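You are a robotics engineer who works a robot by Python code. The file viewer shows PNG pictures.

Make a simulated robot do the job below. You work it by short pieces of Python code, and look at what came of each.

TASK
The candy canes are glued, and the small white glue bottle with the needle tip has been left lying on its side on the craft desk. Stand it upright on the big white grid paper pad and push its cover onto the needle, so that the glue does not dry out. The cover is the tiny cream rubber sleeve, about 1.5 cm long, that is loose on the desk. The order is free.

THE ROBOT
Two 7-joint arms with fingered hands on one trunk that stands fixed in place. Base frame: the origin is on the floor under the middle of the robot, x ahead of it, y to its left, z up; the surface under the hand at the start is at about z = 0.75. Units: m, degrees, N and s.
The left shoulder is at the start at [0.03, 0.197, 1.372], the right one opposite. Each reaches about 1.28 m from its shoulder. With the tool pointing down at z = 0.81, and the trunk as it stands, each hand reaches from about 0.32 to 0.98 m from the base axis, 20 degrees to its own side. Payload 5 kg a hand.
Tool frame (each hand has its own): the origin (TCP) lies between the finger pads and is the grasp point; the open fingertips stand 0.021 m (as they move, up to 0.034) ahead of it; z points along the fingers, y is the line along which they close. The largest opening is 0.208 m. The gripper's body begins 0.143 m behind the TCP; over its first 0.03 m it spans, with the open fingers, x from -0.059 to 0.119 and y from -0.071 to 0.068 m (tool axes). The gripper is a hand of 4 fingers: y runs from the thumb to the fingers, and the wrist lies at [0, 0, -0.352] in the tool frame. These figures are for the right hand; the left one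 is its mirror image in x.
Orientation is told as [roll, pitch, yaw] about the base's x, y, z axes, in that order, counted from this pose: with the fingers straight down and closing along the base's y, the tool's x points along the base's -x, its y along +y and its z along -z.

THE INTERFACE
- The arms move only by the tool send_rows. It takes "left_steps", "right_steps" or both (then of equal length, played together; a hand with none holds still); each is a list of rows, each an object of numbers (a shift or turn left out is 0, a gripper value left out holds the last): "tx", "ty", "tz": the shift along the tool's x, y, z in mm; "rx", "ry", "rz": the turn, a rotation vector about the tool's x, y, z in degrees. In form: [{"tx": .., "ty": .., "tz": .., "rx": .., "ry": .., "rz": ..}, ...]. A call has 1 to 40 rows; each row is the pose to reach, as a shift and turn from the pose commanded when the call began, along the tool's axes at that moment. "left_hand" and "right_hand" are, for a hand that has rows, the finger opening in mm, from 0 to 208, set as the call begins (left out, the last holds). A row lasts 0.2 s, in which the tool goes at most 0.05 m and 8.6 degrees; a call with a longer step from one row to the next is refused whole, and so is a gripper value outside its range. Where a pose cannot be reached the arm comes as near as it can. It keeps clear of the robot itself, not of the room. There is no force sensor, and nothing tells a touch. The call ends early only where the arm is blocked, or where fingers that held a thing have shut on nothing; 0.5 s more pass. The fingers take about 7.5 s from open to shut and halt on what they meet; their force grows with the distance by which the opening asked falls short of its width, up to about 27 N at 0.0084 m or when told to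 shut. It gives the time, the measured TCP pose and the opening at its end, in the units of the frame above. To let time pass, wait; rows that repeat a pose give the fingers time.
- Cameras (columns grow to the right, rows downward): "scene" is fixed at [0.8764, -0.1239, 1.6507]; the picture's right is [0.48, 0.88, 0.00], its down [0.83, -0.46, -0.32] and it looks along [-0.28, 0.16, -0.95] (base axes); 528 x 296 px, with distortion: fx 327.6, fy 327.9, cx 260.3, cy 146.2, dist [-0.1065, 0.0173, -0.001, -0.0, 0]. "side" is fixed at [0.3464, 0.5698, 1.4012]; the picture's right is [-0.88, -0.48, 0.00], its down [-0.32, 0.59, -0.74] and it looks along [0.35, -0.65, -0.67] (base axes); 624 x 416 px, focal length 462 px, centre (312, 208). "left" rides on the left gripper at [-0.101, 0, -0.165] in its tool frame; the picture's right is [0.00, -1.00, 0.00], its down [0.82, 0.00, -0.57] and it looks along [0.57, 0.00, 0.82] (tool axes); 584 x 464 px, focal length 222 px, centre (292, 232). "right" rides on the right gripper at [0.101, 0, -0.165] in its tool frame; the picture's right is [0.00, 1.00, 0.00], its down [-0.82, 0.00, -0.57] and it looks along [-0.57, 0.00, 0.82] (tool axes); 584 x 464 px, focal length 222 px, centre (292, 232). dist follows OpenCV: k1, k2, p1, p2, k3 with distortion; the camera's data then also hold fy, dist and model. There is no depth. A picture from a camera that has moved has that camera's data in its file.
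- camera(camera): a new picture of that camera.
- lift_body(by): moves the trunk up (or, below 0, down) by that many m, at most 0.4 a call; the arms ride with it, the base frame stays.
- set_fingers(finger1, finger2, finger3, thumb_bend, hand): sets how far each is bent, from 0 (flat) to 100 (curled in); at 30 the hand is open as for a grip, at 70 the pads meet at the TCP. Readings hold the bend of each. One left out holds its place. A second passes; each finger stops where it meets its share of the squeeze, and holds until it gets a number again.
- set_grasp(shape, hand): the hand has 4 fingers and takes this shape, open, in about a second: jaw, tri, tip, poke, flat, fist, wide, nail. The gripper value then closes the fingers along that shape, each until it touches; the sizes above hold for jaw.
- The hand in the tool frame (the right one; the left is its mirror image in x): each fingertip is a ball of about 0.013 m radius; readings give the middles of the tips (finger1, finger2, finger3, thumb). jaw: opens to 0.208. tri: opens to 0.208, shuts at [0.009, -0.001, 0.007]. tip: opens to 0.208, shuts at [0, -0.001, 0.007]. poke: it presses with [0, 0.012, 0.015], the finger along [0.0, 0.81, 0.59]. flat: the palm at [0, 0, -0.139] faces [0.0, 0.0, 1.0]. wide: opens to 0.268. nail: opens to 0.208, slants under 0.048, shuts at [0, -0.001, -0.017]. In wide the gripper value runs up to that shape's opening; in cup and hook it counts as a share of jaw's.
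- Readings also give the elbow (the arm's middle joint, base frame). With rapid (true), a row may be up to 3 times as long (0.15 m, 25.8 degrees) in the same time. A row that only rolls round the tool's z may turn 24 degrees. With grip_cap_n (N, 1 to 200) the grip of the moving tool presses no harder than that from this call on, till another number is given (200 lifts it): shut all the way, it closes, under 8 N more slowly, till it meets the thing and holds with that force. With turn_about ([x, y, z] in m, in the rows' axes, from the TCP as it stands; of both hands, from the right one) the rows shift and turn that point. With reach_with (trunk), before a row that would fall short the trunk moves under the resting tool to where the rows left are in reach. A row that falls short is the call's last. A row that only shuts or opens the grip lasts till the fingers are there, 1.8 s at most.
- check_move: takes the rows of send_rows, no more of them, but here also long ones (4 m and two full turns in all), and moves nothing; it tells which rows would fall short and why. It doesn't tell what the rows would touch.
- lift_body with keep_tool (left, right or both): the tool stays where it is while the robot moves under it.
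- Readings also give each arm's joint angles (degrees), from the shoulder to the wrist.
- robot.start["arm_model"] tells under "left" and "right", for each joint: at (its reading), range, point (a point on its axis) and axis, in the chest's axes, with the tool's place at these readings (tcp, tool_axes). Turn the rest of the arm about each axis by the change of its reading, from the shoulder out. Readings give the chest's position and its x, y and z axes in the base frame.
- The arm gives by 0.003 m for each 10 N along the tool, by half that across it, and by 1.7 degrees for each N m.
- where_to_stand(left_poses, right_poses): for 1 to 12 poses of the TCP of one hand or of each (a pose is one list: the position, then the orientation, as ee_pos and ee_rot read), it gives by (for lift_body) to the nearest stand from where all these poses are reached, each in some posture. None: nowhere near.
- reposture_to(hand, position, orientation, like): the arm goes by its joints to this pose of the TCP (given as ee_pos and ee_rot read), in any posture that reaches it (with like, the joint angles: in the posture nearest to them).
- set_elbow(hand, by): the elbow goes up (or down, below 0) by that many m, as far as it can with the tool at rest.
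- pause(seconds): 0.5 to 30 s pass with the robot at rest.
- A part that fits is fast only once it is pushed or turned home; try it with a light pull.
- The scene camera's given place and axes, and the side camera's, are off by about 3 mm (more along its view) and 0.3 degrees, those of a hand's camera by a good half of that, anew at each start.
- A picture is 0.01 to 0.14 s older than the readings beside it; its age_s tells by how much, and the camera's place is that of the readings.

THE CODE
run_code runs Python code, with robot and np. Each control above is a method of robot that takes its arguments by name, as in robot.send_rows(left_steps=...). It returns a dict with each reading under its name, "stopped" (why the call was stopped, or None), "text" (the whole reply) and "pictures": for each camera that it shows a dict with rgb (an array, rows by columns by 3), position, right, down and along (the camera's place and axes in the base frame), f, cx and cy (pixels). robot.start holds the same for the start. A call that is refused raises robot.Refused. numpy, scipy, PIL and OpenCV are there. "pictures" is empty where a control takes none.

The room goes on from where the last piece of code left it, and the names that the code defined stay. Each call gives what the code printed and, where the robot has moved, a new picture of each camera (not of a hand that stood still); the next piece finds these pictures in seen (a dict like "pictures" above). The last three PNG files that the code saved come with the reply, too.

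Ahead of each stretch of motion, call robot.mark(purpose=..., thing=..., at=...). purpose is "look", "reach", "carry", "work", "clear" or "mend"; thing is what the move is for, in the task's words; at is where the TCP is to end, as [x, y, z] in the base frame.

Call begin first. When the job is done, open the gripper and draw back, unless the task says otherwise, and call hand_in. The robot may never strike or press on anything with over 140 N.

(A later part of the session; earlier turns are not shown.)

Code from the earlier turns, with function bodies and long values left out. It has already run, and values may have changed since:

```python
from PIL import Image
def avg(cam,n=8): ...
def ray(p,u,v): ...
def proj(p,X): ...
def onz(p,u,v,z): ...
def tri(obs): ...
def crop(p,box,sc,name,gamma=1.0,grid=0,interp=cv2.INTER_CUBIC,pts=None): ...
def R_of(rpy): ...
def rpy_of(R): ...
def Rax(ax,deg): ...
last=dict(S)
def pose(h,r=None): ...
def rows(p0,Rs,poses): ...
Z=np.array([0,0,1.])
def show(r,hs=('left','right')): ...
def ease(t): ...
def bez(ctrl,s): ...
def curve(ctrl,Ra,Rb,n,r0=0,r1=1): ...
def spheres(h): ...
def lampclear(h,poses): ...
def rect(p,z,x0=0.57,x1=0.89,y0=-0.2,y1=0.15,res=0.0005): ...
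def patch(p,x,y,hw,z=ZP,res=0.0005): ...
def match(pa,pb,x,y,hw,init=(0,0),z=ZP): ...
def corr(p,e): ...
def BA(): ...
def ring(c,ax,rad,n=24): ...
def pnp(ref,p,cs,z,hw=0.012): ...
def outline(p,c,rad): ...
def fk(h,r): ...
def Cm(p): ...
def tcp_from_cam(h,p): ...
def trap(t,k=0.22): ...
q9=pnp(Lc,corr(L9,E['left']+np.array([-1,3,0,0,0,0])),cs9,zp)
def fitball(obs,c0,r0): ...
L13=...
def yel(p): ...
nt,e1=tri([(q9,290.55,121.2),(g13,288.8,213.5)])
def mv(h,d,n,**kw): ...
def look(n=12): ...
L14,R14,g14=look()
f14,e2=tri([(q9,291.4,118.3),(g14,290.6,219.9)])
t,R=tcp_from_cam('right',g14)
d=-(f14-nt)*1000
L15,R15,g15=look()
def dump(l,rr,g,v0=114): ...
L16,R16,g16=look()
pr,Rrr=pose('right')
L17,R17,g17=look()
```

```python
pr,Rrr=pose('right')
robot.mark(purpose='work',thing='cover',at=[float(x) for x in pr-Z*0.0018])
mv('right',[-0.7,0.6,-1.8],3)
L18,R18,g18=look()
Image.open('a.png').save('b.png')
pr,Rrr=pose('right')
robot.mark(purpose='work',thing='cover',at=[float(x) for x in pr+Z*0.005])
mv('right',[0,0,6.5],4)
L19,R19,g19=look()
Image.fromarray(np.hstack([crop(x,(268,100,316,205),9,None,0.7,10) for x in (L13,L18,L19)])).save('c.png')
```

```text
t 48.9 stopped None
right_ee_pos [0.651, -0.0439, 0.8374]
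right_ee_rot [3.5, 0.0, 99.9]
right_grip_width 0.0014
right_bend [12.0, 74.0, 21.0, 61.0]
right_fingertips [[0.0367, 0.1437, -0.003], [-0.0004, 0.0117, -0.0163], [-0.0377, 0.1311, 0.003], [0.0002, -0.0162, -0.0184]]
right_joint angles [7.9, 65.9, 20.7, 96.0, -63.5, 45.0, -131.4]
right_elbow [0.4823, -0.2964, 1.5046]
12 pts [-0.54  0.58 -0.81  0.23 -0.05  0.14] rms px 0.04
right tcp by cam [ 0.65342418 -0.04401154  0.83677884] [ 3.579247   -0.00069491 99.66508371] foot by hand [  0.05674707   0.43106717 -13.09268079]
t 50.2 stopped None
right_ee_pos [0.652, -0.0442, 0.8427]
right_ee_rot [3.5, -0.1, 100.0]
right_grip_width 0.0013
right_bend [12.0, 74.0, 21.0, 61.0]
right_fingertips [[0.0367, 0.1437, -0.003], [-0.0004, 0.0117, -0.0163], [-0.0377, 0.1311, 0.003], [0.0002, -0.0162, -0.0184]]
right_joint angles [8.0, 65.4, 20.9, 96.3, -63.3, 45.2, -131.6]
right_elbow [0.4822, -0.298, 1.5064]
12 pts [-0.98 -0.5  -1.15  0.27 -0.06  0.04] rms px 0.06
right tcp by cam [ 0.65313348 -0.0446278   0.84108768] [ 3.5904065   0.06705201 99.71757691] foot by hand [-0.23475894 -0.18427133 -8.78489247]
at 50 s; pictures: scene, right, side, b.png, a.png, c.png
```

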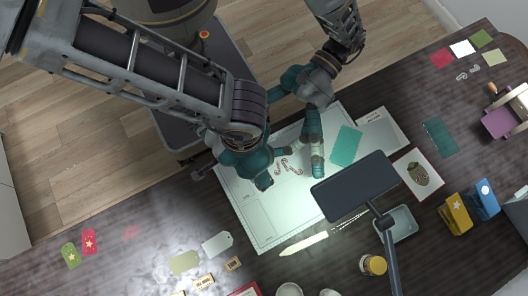

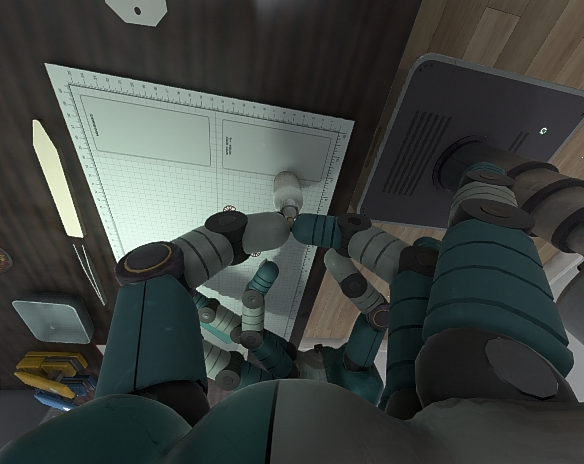

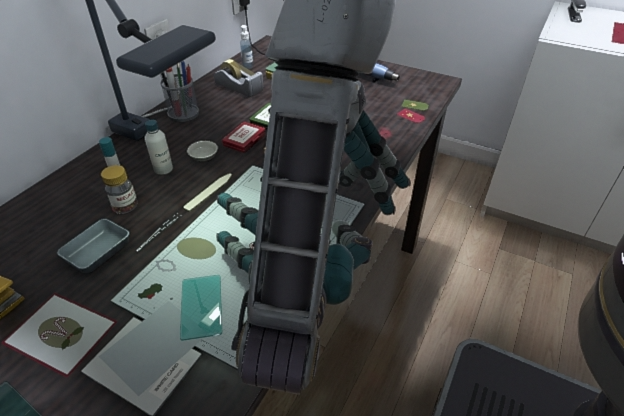

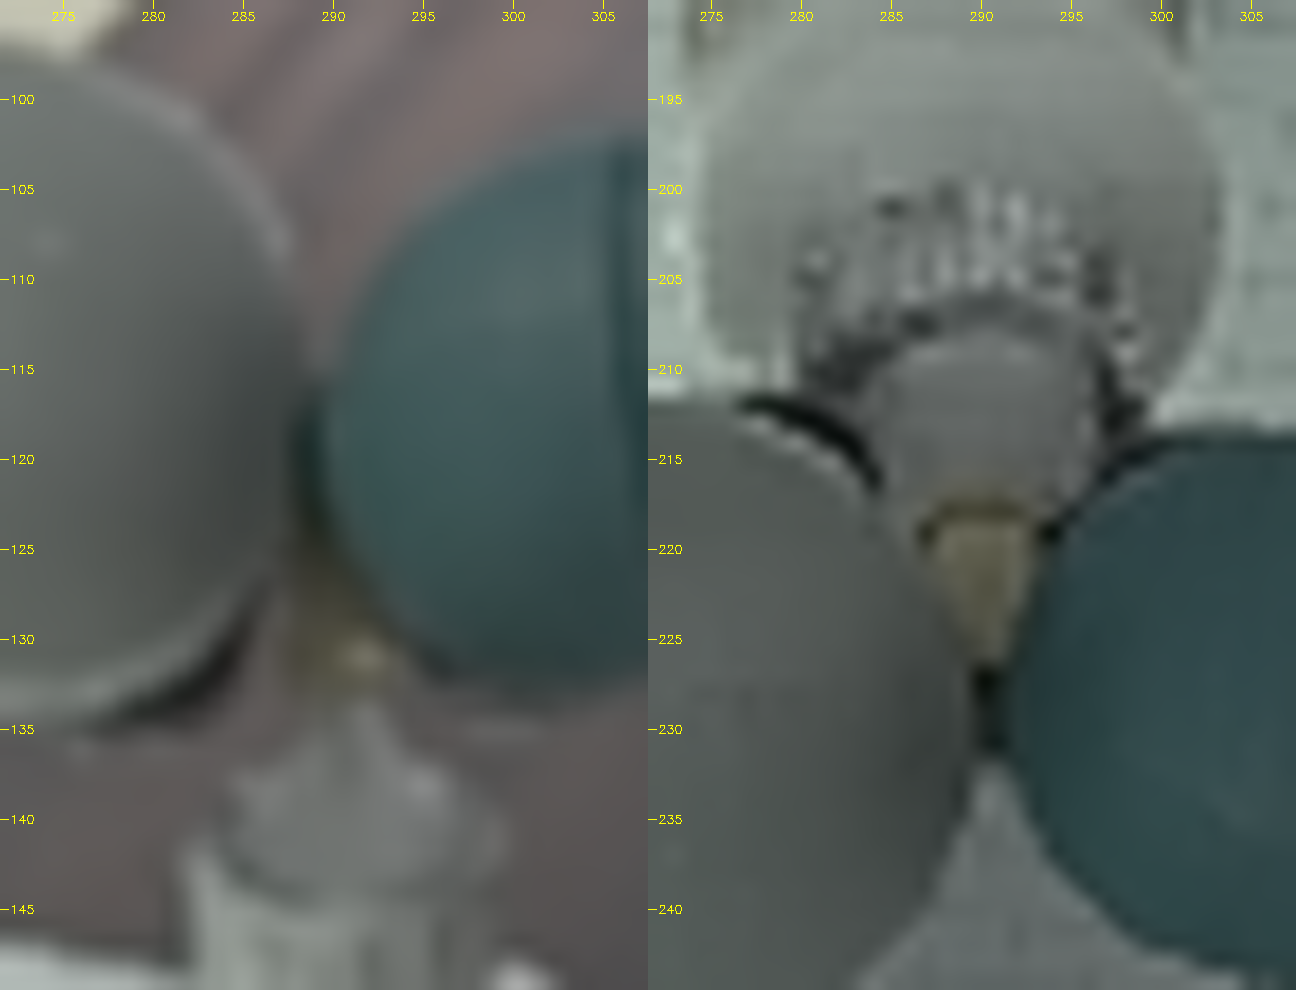

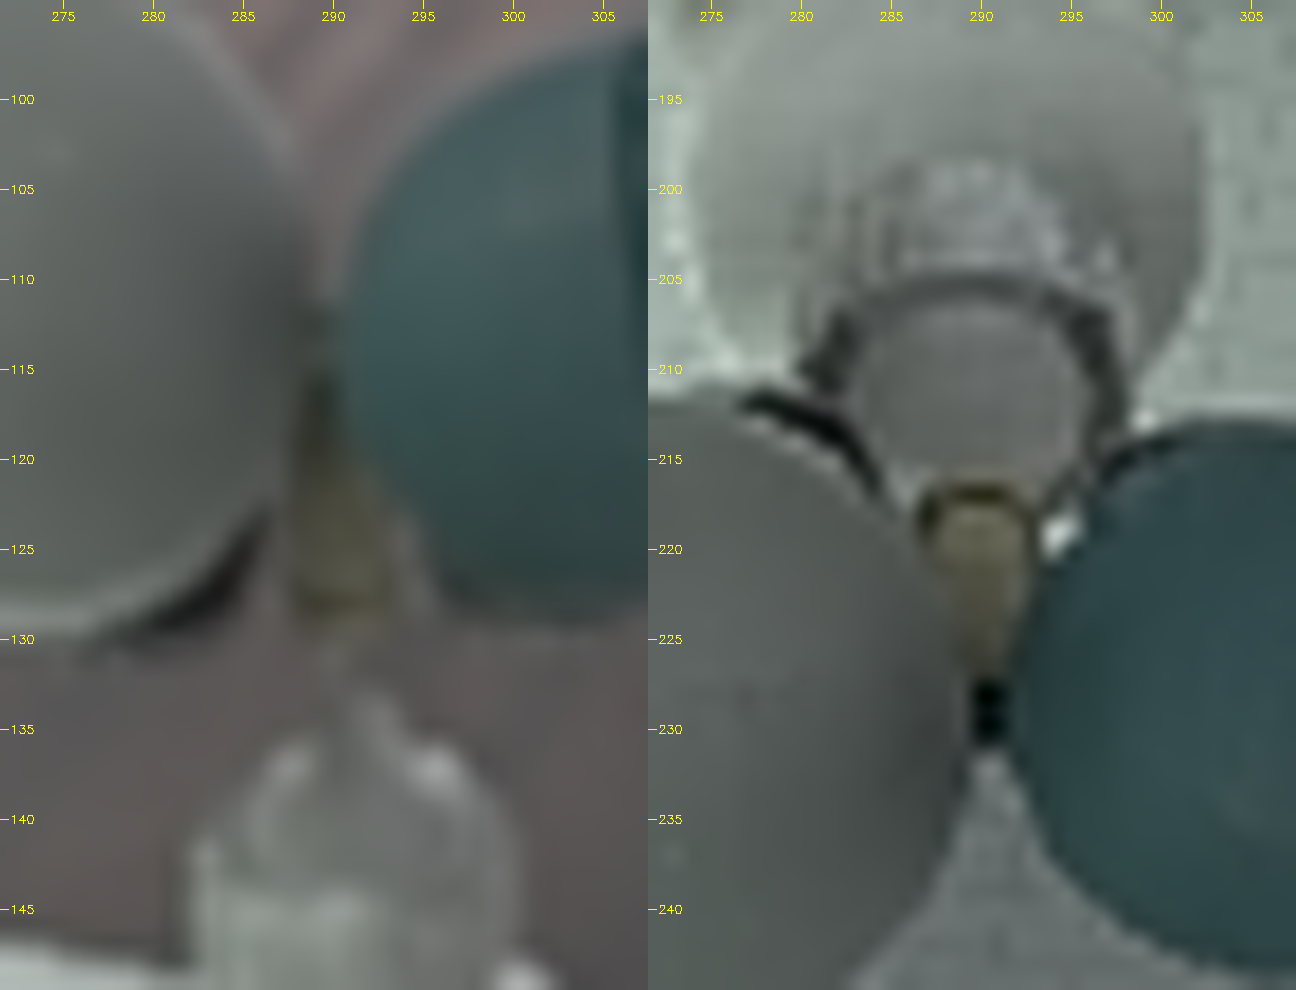

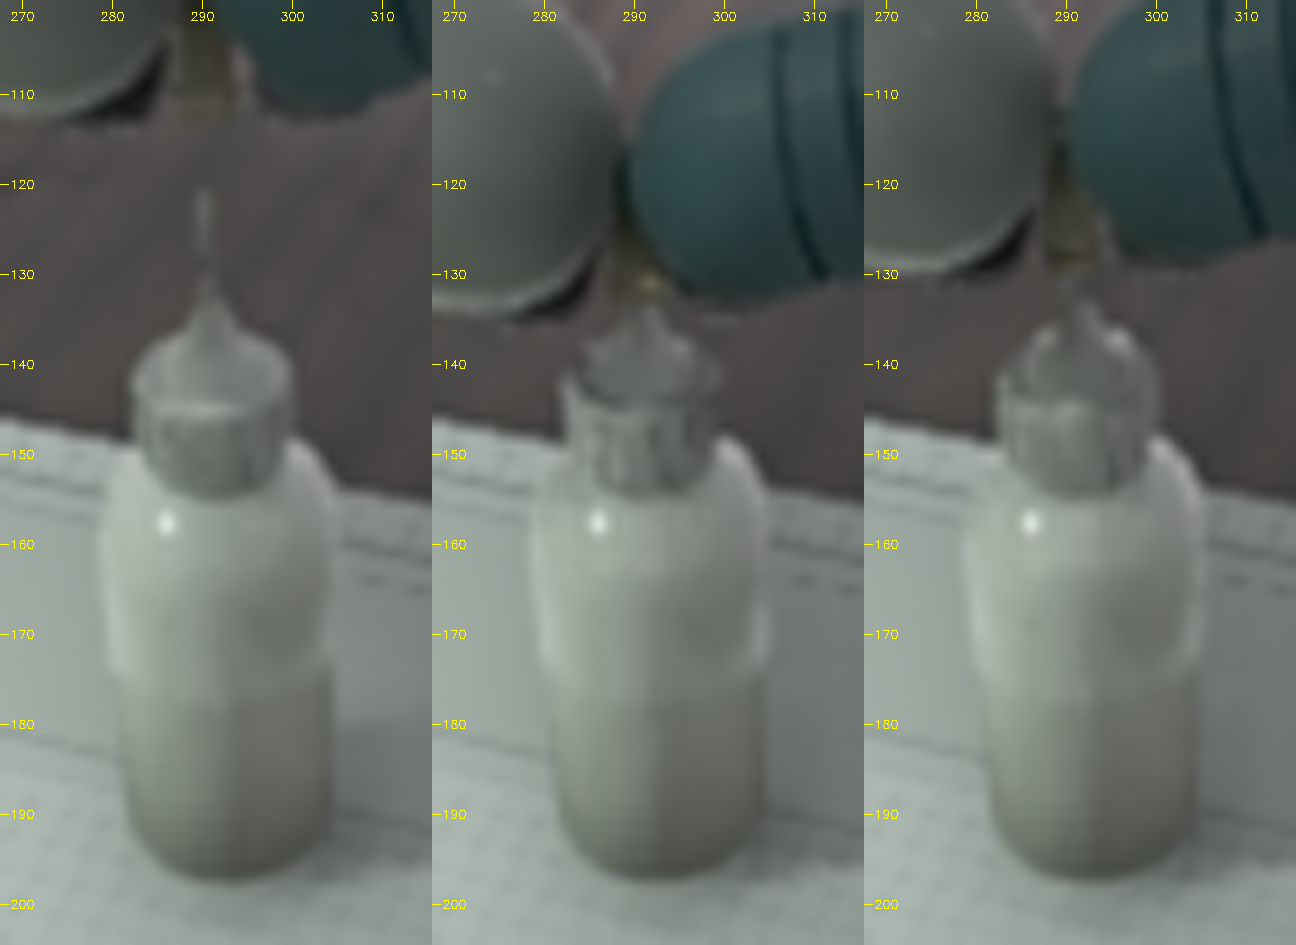

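```python
pr,Rrr=pose('right')
robot.mark(purpose='mend',thing='cover',at=[float(x) for x in pr+Z*0.012])
mv('right',[0.2,0.1,12],5)
L20,R20,g20=look(16)
dump(L20,R20,g20,112)
def stretch(p,box,sc,lo,hi):
    q_=dict(p);q_['rgb']=np.clip((p['rgb']-lo)/(hi-lo)*255,0,255);return crop(q_,box,sc,None,1,5)
Image.fromarray(np.hstack([stretch(x,(281,112,301,148),18,15,100) for x in (L13,L17,L18,L19)])).save('b.png')
print(proj(q9,[nt,nt-Z*0.010,nt-Z*0.012,nt-Z*0.014])-.5)
```

```text
t 51.6 stopped None
right_ee_pos [0.6514, -0.0449, 0.8555]
right_ee_rot [3.5, -0.1, 99.9]
right_grip_width 0.0013
right_bend [12.0, 74.0, 21.0, 61.0]
right_fingertips [[0.0367, 0.1437, -0.003], [-0.0004, 0.0117, -0.0163], [-0.0377, 0.1311, 0.003], [0.0002, -0.0162, -0.0184]]
right_joint angles [7.9, 64.3, 21.4, 96.8, -62.6, 45.9, -131.9]
right_elbow [0.4761, -0.2987, 1.5179]
12 pts [-0.19 -0.16 -1.24  0.19 -0.12 -0.02] rms px 0.04
right tcp by cam [ 0.65353447 -0.04379724  0.85433951] [ 3.49600831  0.03991215 99.68807055] foot by hand [0.16657266 0.64576806 4.46899653]
[285 286 287 288 289 290 291 292 293 294 295 296]
112 [ 3.  6.  8.  9. 10.  9.  8.  5.  2. -1. -3. -4.]
113 [ 4.  6.  8. 10. 10. 10.  9.  6.  3. -0. -2. -3.]
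114 [ 4.  7.  9. 10. 11. 11. 10.  7.  4.  1. -1. -2.]
115 [ 5.  7.  9. 11. 12. 12. 10.  7.  4.  1.  0. -1.]
116 [ 5.  7.  9. 10. 11. 10.  9.  6.  3.  1.  0.  0.]
117 [4. 5. 7. 8. 8. 7. 6. 4. 2. 1. 1. 1.]
118 [2. 3. 4. 4. 4. 4. 3. 2. 1. 1. 1. 2.]
119 [2. 2. 2. 1. 1. 1. 1. 1. 1. 2. 2. 2.]
120 [1. 1. 1. 0. 1. 1. 1. 1. 1. 2. 2. 2.]
121 [1. 0. 1. 1. 1. 1. 1. 1. 2. 2. 2. 2.]
122 [ 0. -0.  0.  1.  1.  1.  2.  2.  2.  2.  2.  2.]
123 [-0. -0.  0.  0.  1.  2.  2.  2.  2.  2.  2.  2.]
[284 285 286 287 288 289 290 291 292 293 294 295]
209 [106. 141. 149. 147. 135.  42.  20.  83. 108.  95.  94.  87.]
210 [108. 106. 115. 122. 148.  83.  38. 108. 114. 100.  93.  98.]
211 [134. 113. 110. 118. 135. 111.  35. 126. 112.  98. 135. 157.]
212 [161. 157. 128. 127. 125. 131.  36. 127. 138. 146. 151. 150.]
213 [155. 139. 144. 144. 151. 169.  47. 142. 157. 150. 148. 148.]
214 [178. 159. 156. 154. 154. 161.  54. 116. 145. 133. 134. 139.]
215 [108. 163. 148. 158. 162. 174.  68. 111. 159. 154. 149. 151.]
216 [ 49. 172. 145. 149. 111.  76.  67.  79. 125. 160. 153. 153.]
217 [ 59. 176. 163.  56.  29.  20.  13.  28.  52. 117. 161. 148.]
218 [ 70. 171. 127.  26.  40.  79.  73.  83.  47.  50. 171. 135.]
219 [ 60.  73.  89.  35.  57.  71.  65.  78.  72.  38. 162. 106.]
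220 [ 65.  62.  70.  56.  56.  66.  65.  72.  70.  43. 113.  48.]
221 [64. 63. 66. 65. 48. 58. 58. 62. 68. 44. 42. 46.]
[[290.32584417 216.1181994 ]
 [289.59548554 209.51186433]]
[[290.0213649  120.69942632]
 [290.43376336 130.37322623]
 [290.51258313 132.22213396]
 [290.59024563 134.04389491]]
at 52 s; pictures: scene, right, side, a.png, b.png
```

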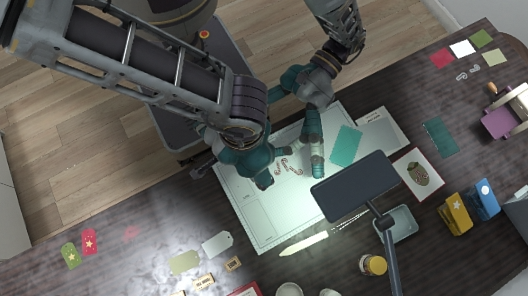

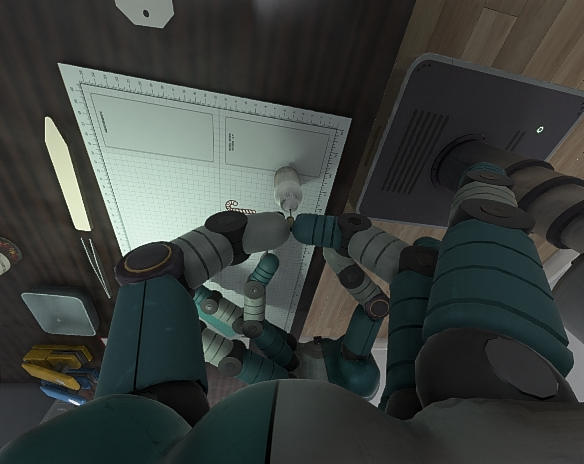

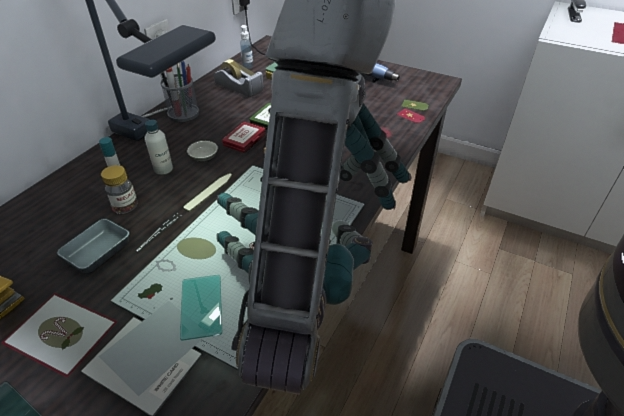

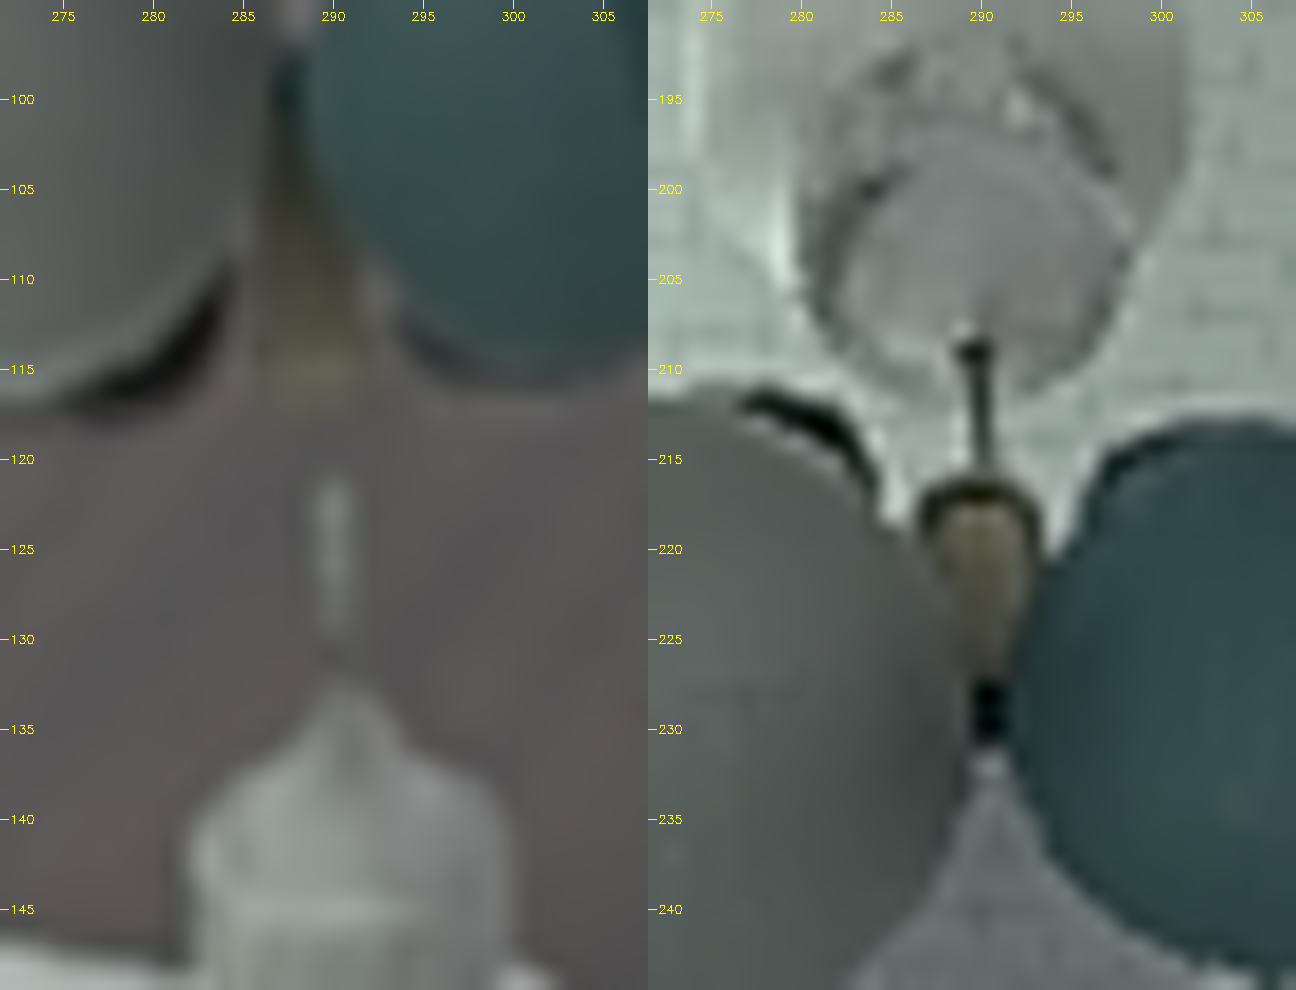

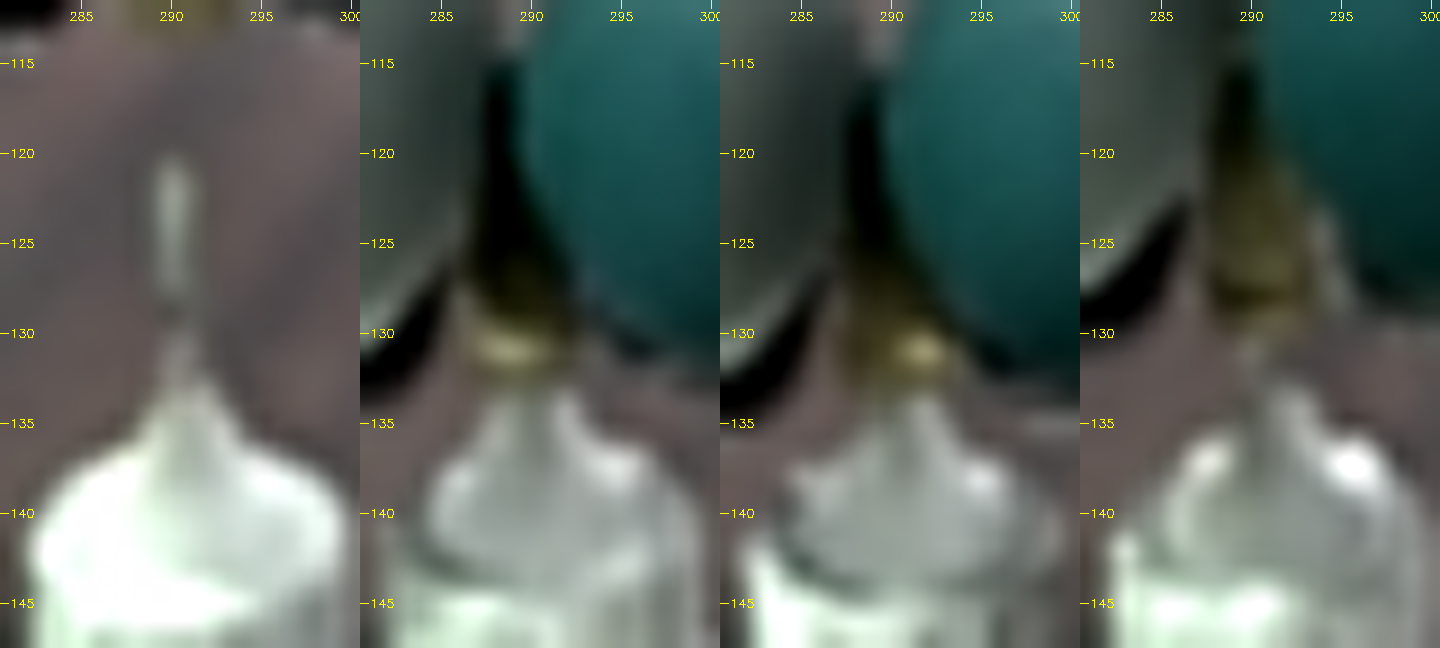

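```python
f20,e2=tri([(q9,289.4,116.3),(g20,290.6,219.9)]);print((f20-nt)*1000,e2)
t,R=tcp_from_cam('right',g20);footT=R.T@(f20-t)
d=-(f20-nt)*0.8;d[2]=-(f20-nt)[2]-0.003
pr,Rrr=pose('right')
robot.mark(purpose='work',thing='cover',at=[float(x) for x in pr+d-Z*0.011])
path=curve([pr,pr+d*[1,1,0.2],pr+d*[1,1,0.6],pr+d],Rrr,Rrr,6)
r=robot.send_rows(right_steps=rows(pr,Rrr,path));last.update(r);show(r,['right'])
L21,R21,g21=look()
dump(L21,R21,g21,118)
```

```text
[0.56393708 0.48384498 4.95143276] [array([0.17, 0.  ]), array([-0.18,  0.04])]
t 52.9 stopped None
right_ee_pos [0.6512, -0.046, 0.8473]
right_ee_rot [3.5, -0.1, 100.0]
right_grip_width 0.0016
right_bend [12.0, 74.0, 21.0, 61.0]
right_fingertips [[0.0367, 0.1437, -0.003], [-0.0004, 0.0117, -0.0163], [-0.0377, 0.1311, 0.003], [0.0002, -0.0162, -0.0184]]
right_joint angles [8.0, 65.0, 21.1, 96.4, -62.9, 45.5, -131.9]
right_elbow [0.4762, -0.2979, 1.5133]
12 pts [-0.62  0.42 -1.06  0.21  0.02 -0.02] rms px 0.05
right tcp by cam [ 0.65397673 -0.04471402  0.84729139] [ 3.60405795 -0.00162374 99.72927871] foot by hand [ 1.00676832 -0.43220289 -2.09897258]
[285 286 287 288 289 290 291 292 293 294 295 296]
118 [ 2.  3.  6.  7.  8.  8.  6.  3. -0. -3. -4. -5.]
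119 [ 2.  4.  6.  8.  9.  8.  6.  4.  1. -1. -3. -4.]
120 [ 2.  4.  6.  8.  9.  8.  7.  5.  2.  0. -2. -2.]
121 [ 2.  3.  6.  8.  8.  8.  7.  5.  3.  1. -0. -1.]
122 [ 1.  2.  5.  6.  7.  6.  5.  4.  3.  2.  0. -0.]
123 [1. 1. 2. 4. 4. 4. 3. 3. 2. 2. 1. 1.]
124 [0. 1. 1. 2. 2. 2. 2. 2. 2. 2. 1. 1.]
125 [1. 1. 1. 1. 1. 1. 2. 2. 2. 2. 2. 1.]
126 [1. 1. 1. 1. 1. 1. 2. 2. 2. 2. 2. 1.]
127 [1. 1. 1. 1. 1. 1. 1. 2. 2. 1. 1. 1.]
128 [1. 2. 2. 1. 1. 1. 1. 1. 1. 1. 0. 0.]
129 [1. 2. 2. 2. 1. 1. 1. 1. 1. 1. 0. 0.]
[284 285 286 287 288 289 290 291 292 293 294 295]
209 [ 93.  93.  99.  94. 100.  98. 100.  96.  95.  94.  96.  97.]
210 [99. 95. 95. 95. 96. 96. 96. 95. 96. 95. 96. 97.]
211 [103.  89.  93.  93.  95.  95.  96.  93.  94.  96.  96. 101.]
212 [110. 100.  95.  98.  90.  98.  96.  98.  99. 106. 104. 111.]
213 [109. 113. 112. 102.  89. 104.  95. 106. 104. 116. 108.  91.]
214 [ 70. 102. 121. 128. 103.  55.  27.  61. 120. 115. 103.  98.]
215 [ 50. 103. 119. 146. 155.  85.  34.  88. 129. 106. 101. 101.]
216 [ 26. 118. 107.  98. 113. 146.  44.  94. 105. 107. 117. 142.]
217 [ 50. 143. 143. 148. 115. 100.  65.  84. 114. 139. 138. 127.]
218 [ 63. 135. 162. 145.  54.  45.  70.  63.  59.  94. 149. 105.]
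219 [ 56.  69. 155.  65.  24.  35.  47.  47.  20.  36. 138.  80.]
220 [65. 60. 98. 27. 36. 56. 63. 63. 59. 31. 76. 42.]
221 [64. 62. 66. 63. 46. 52. 58. 58. 58. 47. 41. 46.]
[[291.12278046 221.27041436]
 [290.30967258 214.23406227]]
at 53 s; pictures: scene, right, side, a.png
```

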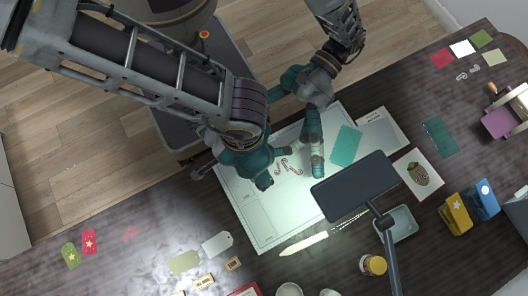

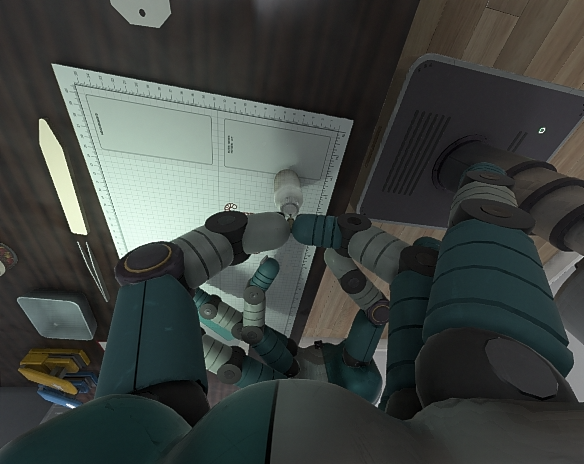

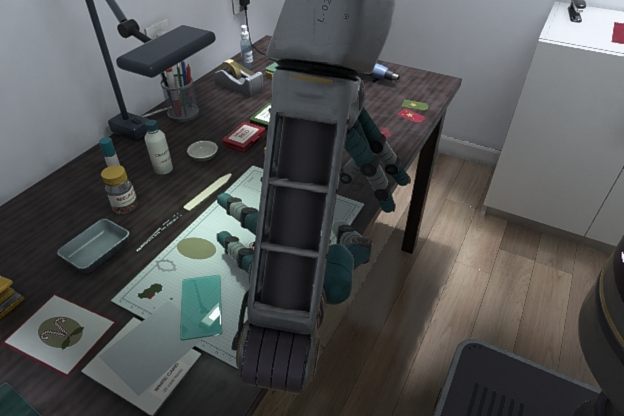

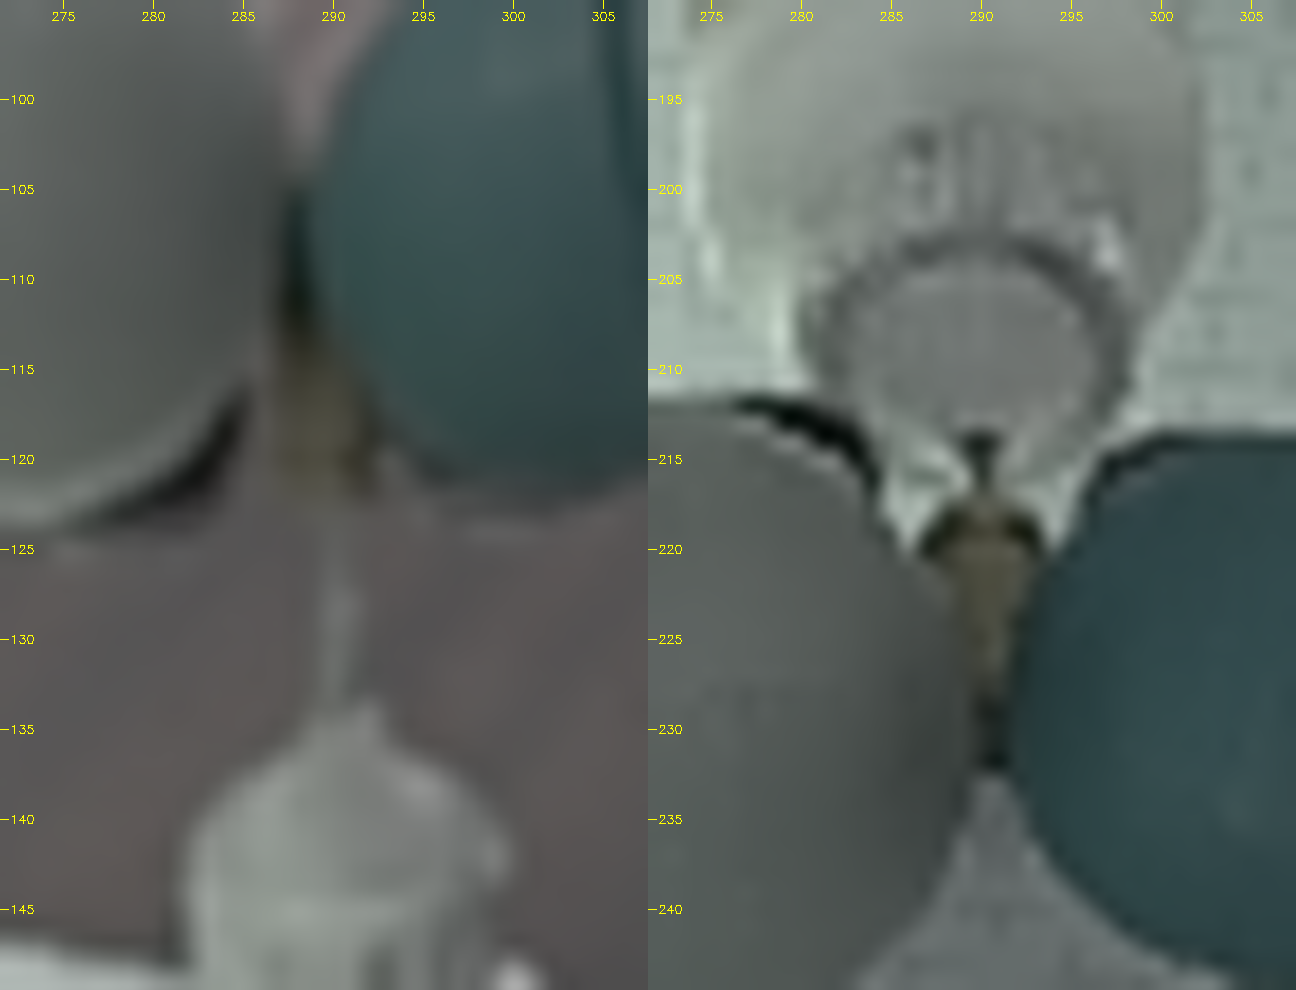

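```python
pr,Rrr=pose('right')
d=np.array([-0.9,0.2,2.4])*1e-3
robot.mark(purpose='mend',thing='cover',at=[float(x) for x in pr+d])
r=robot.send_rows(right_steps=rows(pr,Rrr,[(pr+d*[0.3,0.3,0.7],Rrr),(pr+d,Rrr)]));last.update(r);show(r,['right'])
L22,R22,g22=look()
dump(L22,R22,g22,116)
```

```text
t 53.6 stopped None
right_ee_pos [0.65, -0.0456, 0.85]
right_ee_rot [3.5, -0.1, 99.9]
right_grip_width 0.0015
right_bend [12.0, 74.0, 21.0, 61.0]
right_fingertips [[0.0367, 0.1437, -0.003], [-0.0004, 0.0117, -0.0163], [-0.0377, 0.1311, 0.003], [0.0002, -0.0162, -0.0184]]
right_joint angles [7.9, 64.8, 21.1, 96.7, -62.9, 45.4, -131.7]
right_elbow [0.478, -0.2966, 1.5121]
12 pts [-1.25 -0.26  0.14  0.18 -0.15 -0.03] rms px 0.06
right tcp by cam [ 0.65275938 -0.04450954  0.84818495] [ 3.52332004 -0.01363348 99.70514006] foot by hand [-0.21101746 -0.22852369 -1.20332285]
[285 286 287 288 289 290 291 292 293 294 295 296]
116 [ 2.  3.  5.  7.  9.  9.  8.  6.  3. -1. -3. -5.]
117 [ 2.  4.  6.  8.  9. 10.  9.  7.  4.  1. -2. -4.]
118 [ 2.  4.  6.  8. 10. 10. 10.  8.  4.  1. -1. -3.]
119 [ 2.  3.  6.  8. 10. 10. 10.  8.  5.  2.  0. -1.]
120 [ 2.  4.  6.  9. 10. 10. 10.  9.  6.  4.  1. -0.]
121 [ 1.  3.  6.  8. 10. 10. 10.  9.  6.  4.  2.  1.]
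122 [1. 2. 4. 7. 8. 9. 9. 7. 5. 4. 2. 1.]
123 [0. 1. 3. 4. 5. 6. 6. 5. 4. 3. 2. 1.]
124 [0. 1. 1. 2. 3. 4. 3. 3. 3. 2. 2. 1.]
125 [1. 1. 1. 1. 1. 2. 2. 2. 2. 2. 1. 1.]
126 [1. 1. 1. 1. 1. 2. 2. 2. 2. 2. 1. 1.]
127 [1. 1. 1. 1. 1. 2. 1. 2. 2. 1. 1. 1.]
[284 285 286 287 288 289 290 291 292 293 294 295]
209 [ 92.  92.  92.  93. 100.  99.  95.  92.  94.  93.  91.  88.]
210 [ 97.  94.  94.  94.  98.  92.  96.  93.  94.  94.  92. 105.]
211 [96. 96. 92. 90. 96. 81. 94. 91. 96. 97. 95. 95.]
212 [103. 103.  98.  94. 101.  87. 101.  95. 105.  99. 100.  90.]
213 [104. 124. 109. 106.  75.  30.  64. 106. 135. 102.  86.  88.]
214 [ 68.  79. 116. 110.  83.  37.  68. 106. 102.  84.  96. 129.]
215 [ 48.  86.  96. 113. 122.  61.  90.  98.  98. 108. 138. 154.]
216 [ 30. 129. 111. 118. 108.  63.  70. 106. 157. 164. 157. 158.]
217 [ 43. 149. 151.  96.  58.  46.  65.  54.  97. 156. 151. 145.]
218 [ 63. 138. 116.  36.  32.  42.  46.  36.  44. 105. 168. 130.]
219 [ 56.  67.  58.  24.  51.  53.  60.  49.  46.  68. 183.  88.]
220 [ 62.  59.  61.  44.  49.  51.  57.  49.  56.  37. 135.  45.]
221 [61. 60. 62. 61. 48. 46. 46. 47. 54. 37. 43. 40.]
[[289.71131078 220.36655777]
 [288.98730783 213.38667326]]
at 54 s; pictures: scene, side, a.png
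```

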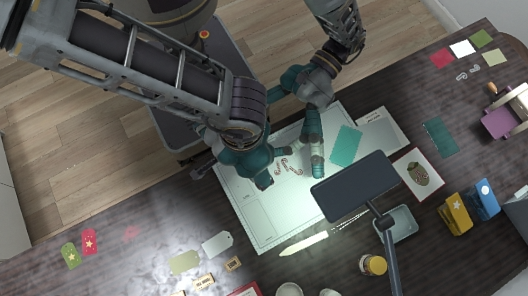

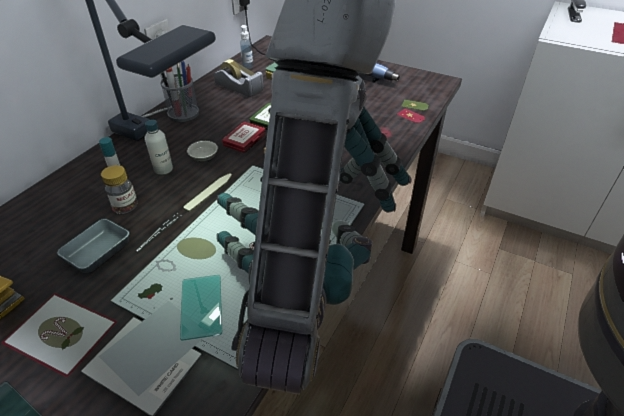

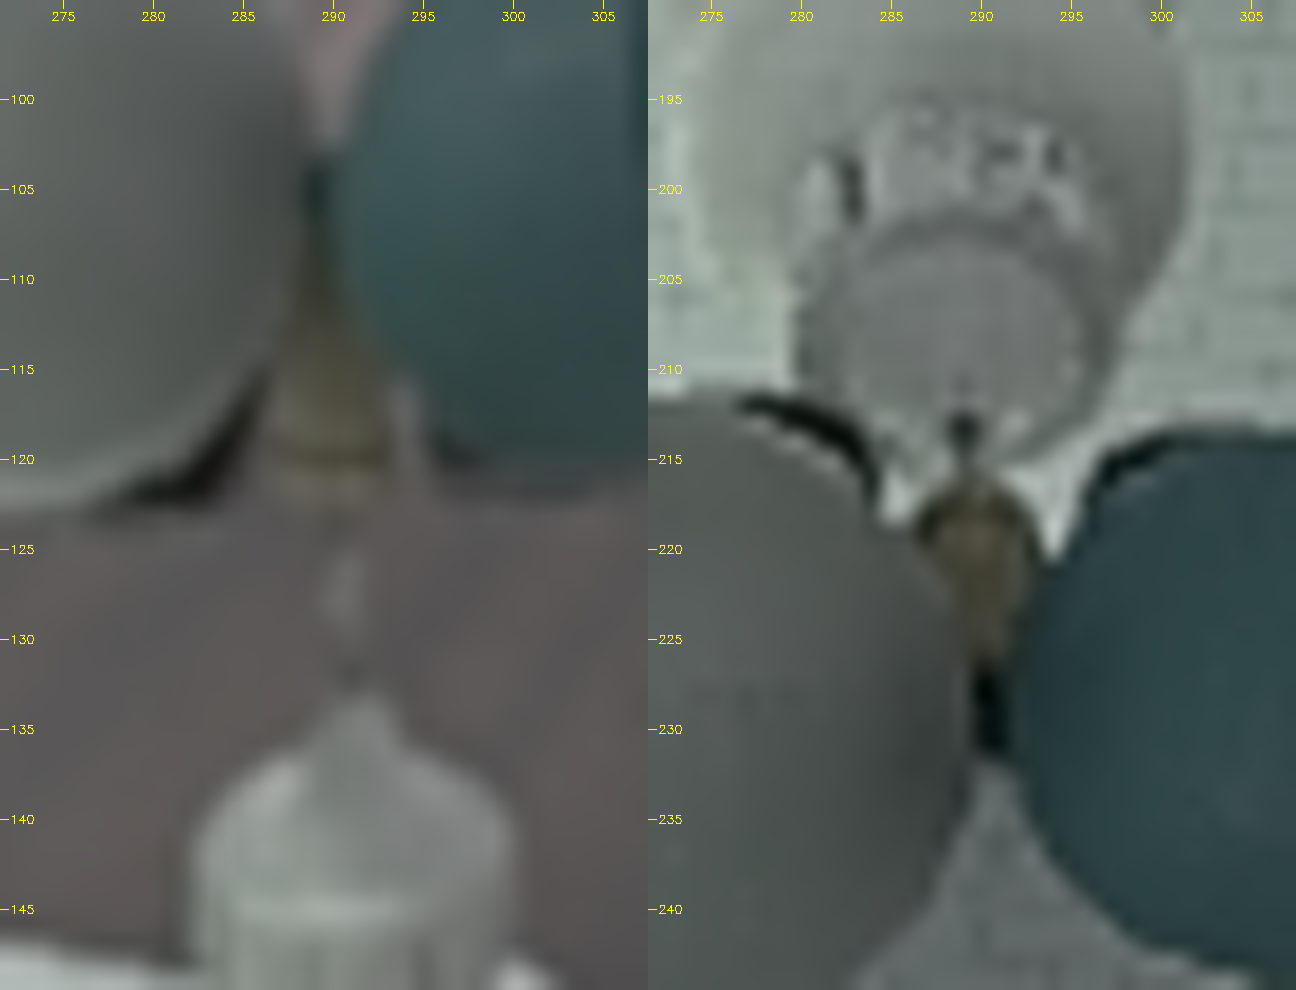

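```python
f22,e2=tri([(q9,290.5,121.9),(g22,290.2,220.4)]);print((f22-nt)*1000,e2)
pr,Rrr=pose('right')
robot.mark(purpose='work',thing='cover',at=[float(x) for x in pr-Z*0.013])
mv('right',[-0.1,0.1,-2.5],3)
L23,R23,g23=look()
dump(L23,R23,g23,118)
```

```text
[ 0.01565541 -0.01999523 -0.71355916] [array([0.04, 0.  ]), array([-0.05,  0.01])]
t 54.5 stopped None
right_ee_pos [0.6504, -0.045, 0.847]
right_ee_rot [3.5, -0.1, 100.0]
right_grip_width 0.0015
right_bend [12.0, 74.0, 21.0, 85.0]
right_fingertips [[0.0367, 0.1437, -0.003], [-0.0004, 0.0117, -0.0163], [-0.0377, 0.1311, 0.003], [0.0002, -0.0162, -0.0184]]
right_joint angles [7.9, 65.0, 21.0, 96.5, -62.9, 45.5, -131.8]
right_elbow [0.478, -0.2958, 1.5145]
12 pts [-0.25 -0.87 -0.46  0.26 -0.17 -0.  ] rms px 0.07
right tcp by cam [ 0.65307863 -0.0439447   0.84677586] [ 3.5457389  -0.00233225 99.69664409] foot by hand [ 0.10853077  0.33626654 -2.6130645 ]
[285 286 287 288 289 290 291 292 293 294 295 296]
118 [ 1.  2.  4.  5.  6.  6.  5.  2. -0. -3. -5. -5.]
119 [ 1.  2.  4.  6.  7.  7.  6.  4.  2. -1. -3. -4.]
120 [ 1.  2.  4.  6.  7.  7.  7.  5.  3.  1. -2. -3.]
121 [ 1.  2.  4.  6.  8.  8.  8.  6.  4.  2. -0. -1.]
122 [ 1.  2.  4.  6.  8.  8.  7.  6.  4.  2.  1. -0.]
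123 [0. 1. 3. 5. 6. 6. 6. 5. 3. 2. 1. 1.]
124 [1. 1. 2. 3. 4. 4. 4. 3. 3. 2. 2. 1.]
125 [1. 1. 2. 2. 2. 2. 2. 2. 2. 2. 1. 1.]
126 [1. 1. 1. 1. 1. 2. 2. 2. 2. 1. 1. 1.]
127 [1. 1. 2. 2. 2. 2. 2. 2. 2. 1. 1. 1.]
128 [1. 1. 2. 2. 2. 2. 2. 2. 2. 1. 1. 0.]
129 [2. 2. 2. 2. 2. 2. 2. 2. 1. 1. 0. 1.]
[284 285 286 287 288 289 290 291 292 293 294 295]
209 [ 91.  92.  98.  99. 104. 104. 102.  94.  95.  93.  90. 108.]
210 [ 92.  93.  97.  96. 101. 100.  99.  95.  96.  94.  93. 108.]
211 [ 96.  86.  94.  94.  97.  99.  97.  95.  94.  95.  94. 112.]
212 [107.  94. 101.  96. 100. 103. 100.  98. 101. 101. 101.  96.]
213 [109. 103. 103.  87.  97. 107.  87.  96. 101.  95. 106. 103.]
214 [ 82. 114. 109. 122.  95. 105. 101. 110. 110. 102. 105. 103.]
215 [ 40.  93. 115. 148. 157. 100.  45. 127. 112. 110. 101. 120.]
216 [ 19.  84.  84.  81. 104. 107.  30. 114. 104. 105. 139. 163.]
217 [ 49. 116. 130. 137. 125.  90.  38. 134. 149. 152. 147. 140.]
218 [ 63. 139. 150. 148.  53.  54.  60.  72.  98. 150. 169. 104.]
219 [ 55.  68. 144.  71.  20.  24.  31.  26.  27.  82. 187.  88.]
220 [ 65.  60. 101.  36.  35.  63.  62.  62.  52.  33.  99.  39.]
221 [64. 61. 64. 60. 44. 56. 58. 56. 66. 43. 40. 42.]
[[290.27693333 220.72112387]
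 [289.51486262 213.67676231]]
at 55 s; pictures: scene, side, a.png
```

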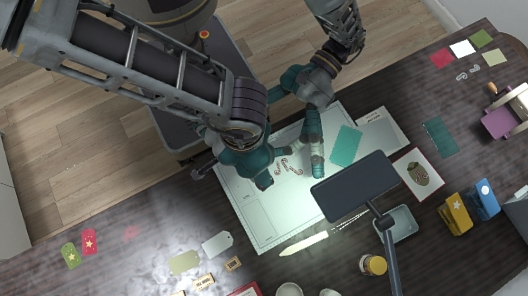

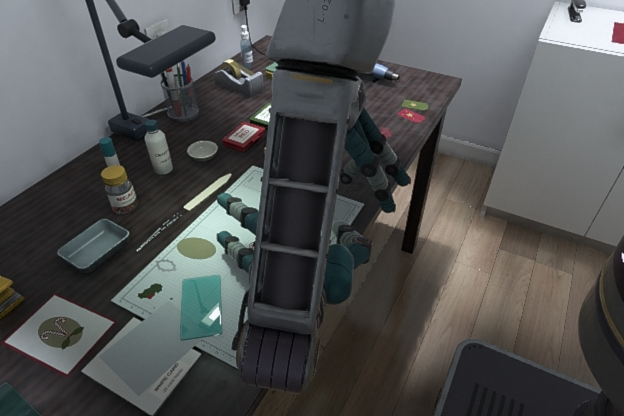

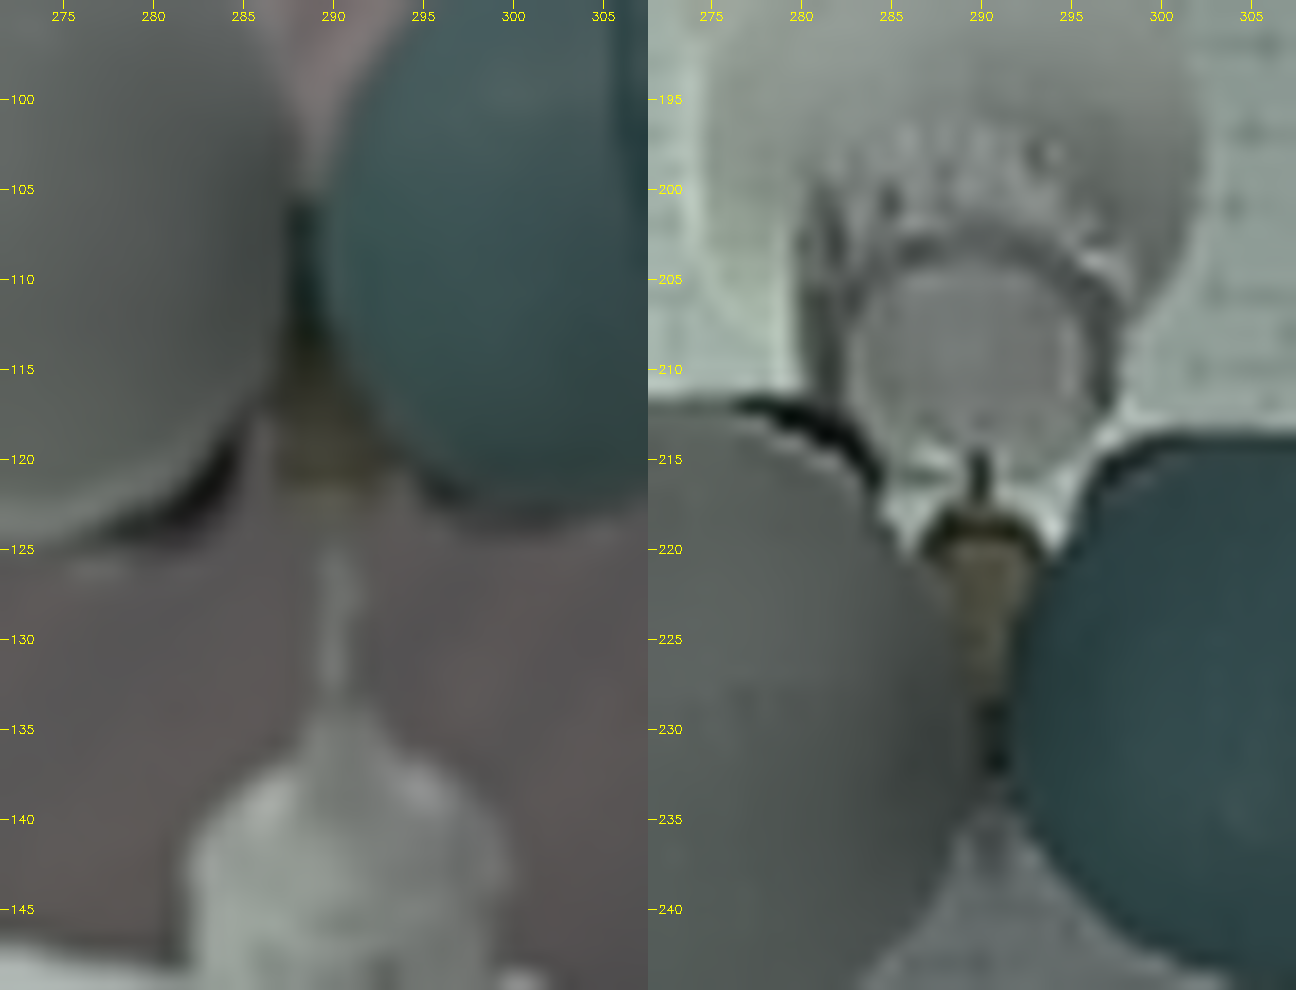

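```python
pr,Rrr=pose('right')
d=np.array([-0.3,0.5,4.8])
robot.mark(purpose='mend',thing='cover',at=[float(x) for x in pr+d*1e-3])
mv('right',d,3)
L24,R24,g24=look(16)
dump(L24,R24,g24,114)
```

```text
t 55.3 stopped None
right_ee_pos [0.6504, -0.0435, 0.8495]
right_ee_rot [3.5, -0.1, 100.0]
right_grip_width 0.0009
right_bend [12.0, 74.0, 21.0, 61.0]
right_fingertips [[0.0367, 0.1437, -0.003], [-0.0004, 0.0117, -0.0163], [-0.0377, 0.1311, 0.003], [0.0002, -0.0162, -0.0184]]
right_joint angles [7.8, 64.7, 21.1, 96.8, -62.8, 45.5, -131.6]
right_elbow [0.4782, -0.2982, 1.5151]
12 pts [-1.17 -1.32  1.28  0.24 -0.17 -0.03] rms px 0.03
right tcp by cam [ 0.65181323 -0.04314826  0.84893029] [ 3.53713524  0.0559772  99.70458466] foot by hand [-1.15714984  1.13343137 -0.4589199 ]
[285 286 287 288 289 290 291 292 293 294 295 296]
114 [ 2.  3.  4.  7.  8.  8.  7.  4. -0. -4. -5. -6.]
115 [ 2.  3.  5.  7.  9.  9.  8.  5.  2. -1. -4. -5.]
116 [ 2.  3.  5.  7.  9.  9.  9.  7.  4.  0. -2. -4.]
117 [ 1.  3.  5.  7.  9. 10.  9.  8.  5.  2. -1. -3.]
118 [ 1.  2.  4.  7.  9. 10. 10.  9.  6.  3.  1. -1.]
119 [ 1.  2.  4.  7.  9. 10. 10.  9.  7.  4.  2.  0.]
120 [ 1.  2.  4.  7. 10. 11. 11. 10.  8.  5.  3.  1.]
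121 [ 1.  2.  4.  7.  9. 11. 11. 10.  8.  6.  3.  2.]
122 [1. 1. 3. 5. 8. 9. 9. 9. 7. 5. 3. 2.]
123 [1. 1. 2. 4. 5. 6. 7. 6. 5. 4. 3. 2.]
124 [1. 1. 1. 2. 3. 4. 4. 4. 4. 3. 2. 1.]
125 [1. 1. 1. 1. 2. 2. 3. 3. 3. 2. 2. 1.]
[284 285 286 287 288 289 290 291 292 293 294 295]
209 [104. 104. 102. 106.  92. 103.  96.  90.  87.  86.  82.  62.]
210 [106. 109. 106. 112. 103. 113.  98.  94.  94.  92.  75.  72.]
211 [110.  93. 117.  81.  27.  55.  99. 114.  98.  79.  77. 105.]
212 [ 92.  96.  97.  72.  47.  50. 104.  95.  82.  79. 110. 145.]
213 [103. 105. 113. 124.  62.  70.  90.  86.  73. 126. 155. 138.]
214 [140. 122. 116. 126.  74.  55.  92. 140. 142. 150. 147. 132.]
215 [104. 160. 146. 157. 104.  75. 169. 164. 151. 149. 147. 144.]
216 [ 59. 165. 162. 171. 106.  55.  99. 113. 148. 152. 143. 144.]
217 [ 60. 166. 170. 101.  58.  56.  48.  61.  68. 138. 154. 162.]
218 [ 68. 160. 129.  41.  41.  57.  61.  66.  39.  77. 165. 141.]
219 [ 60.  72.  68.  38.  54.  68.  67.  73.  62.  39. 176. 113.]
220 [ 65.  63.  66.  48.  50.  64.  63.  68.  62.  52. 114.  48.]
221 [64. 63. 66. 64. 48. 55. 52. 58. 63. 69. 42. 45.]
[[288.84324765 218.45823228]
 [288.15753491 211.57577978]]
at 55 s; pictures: scene, side, a.png
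```

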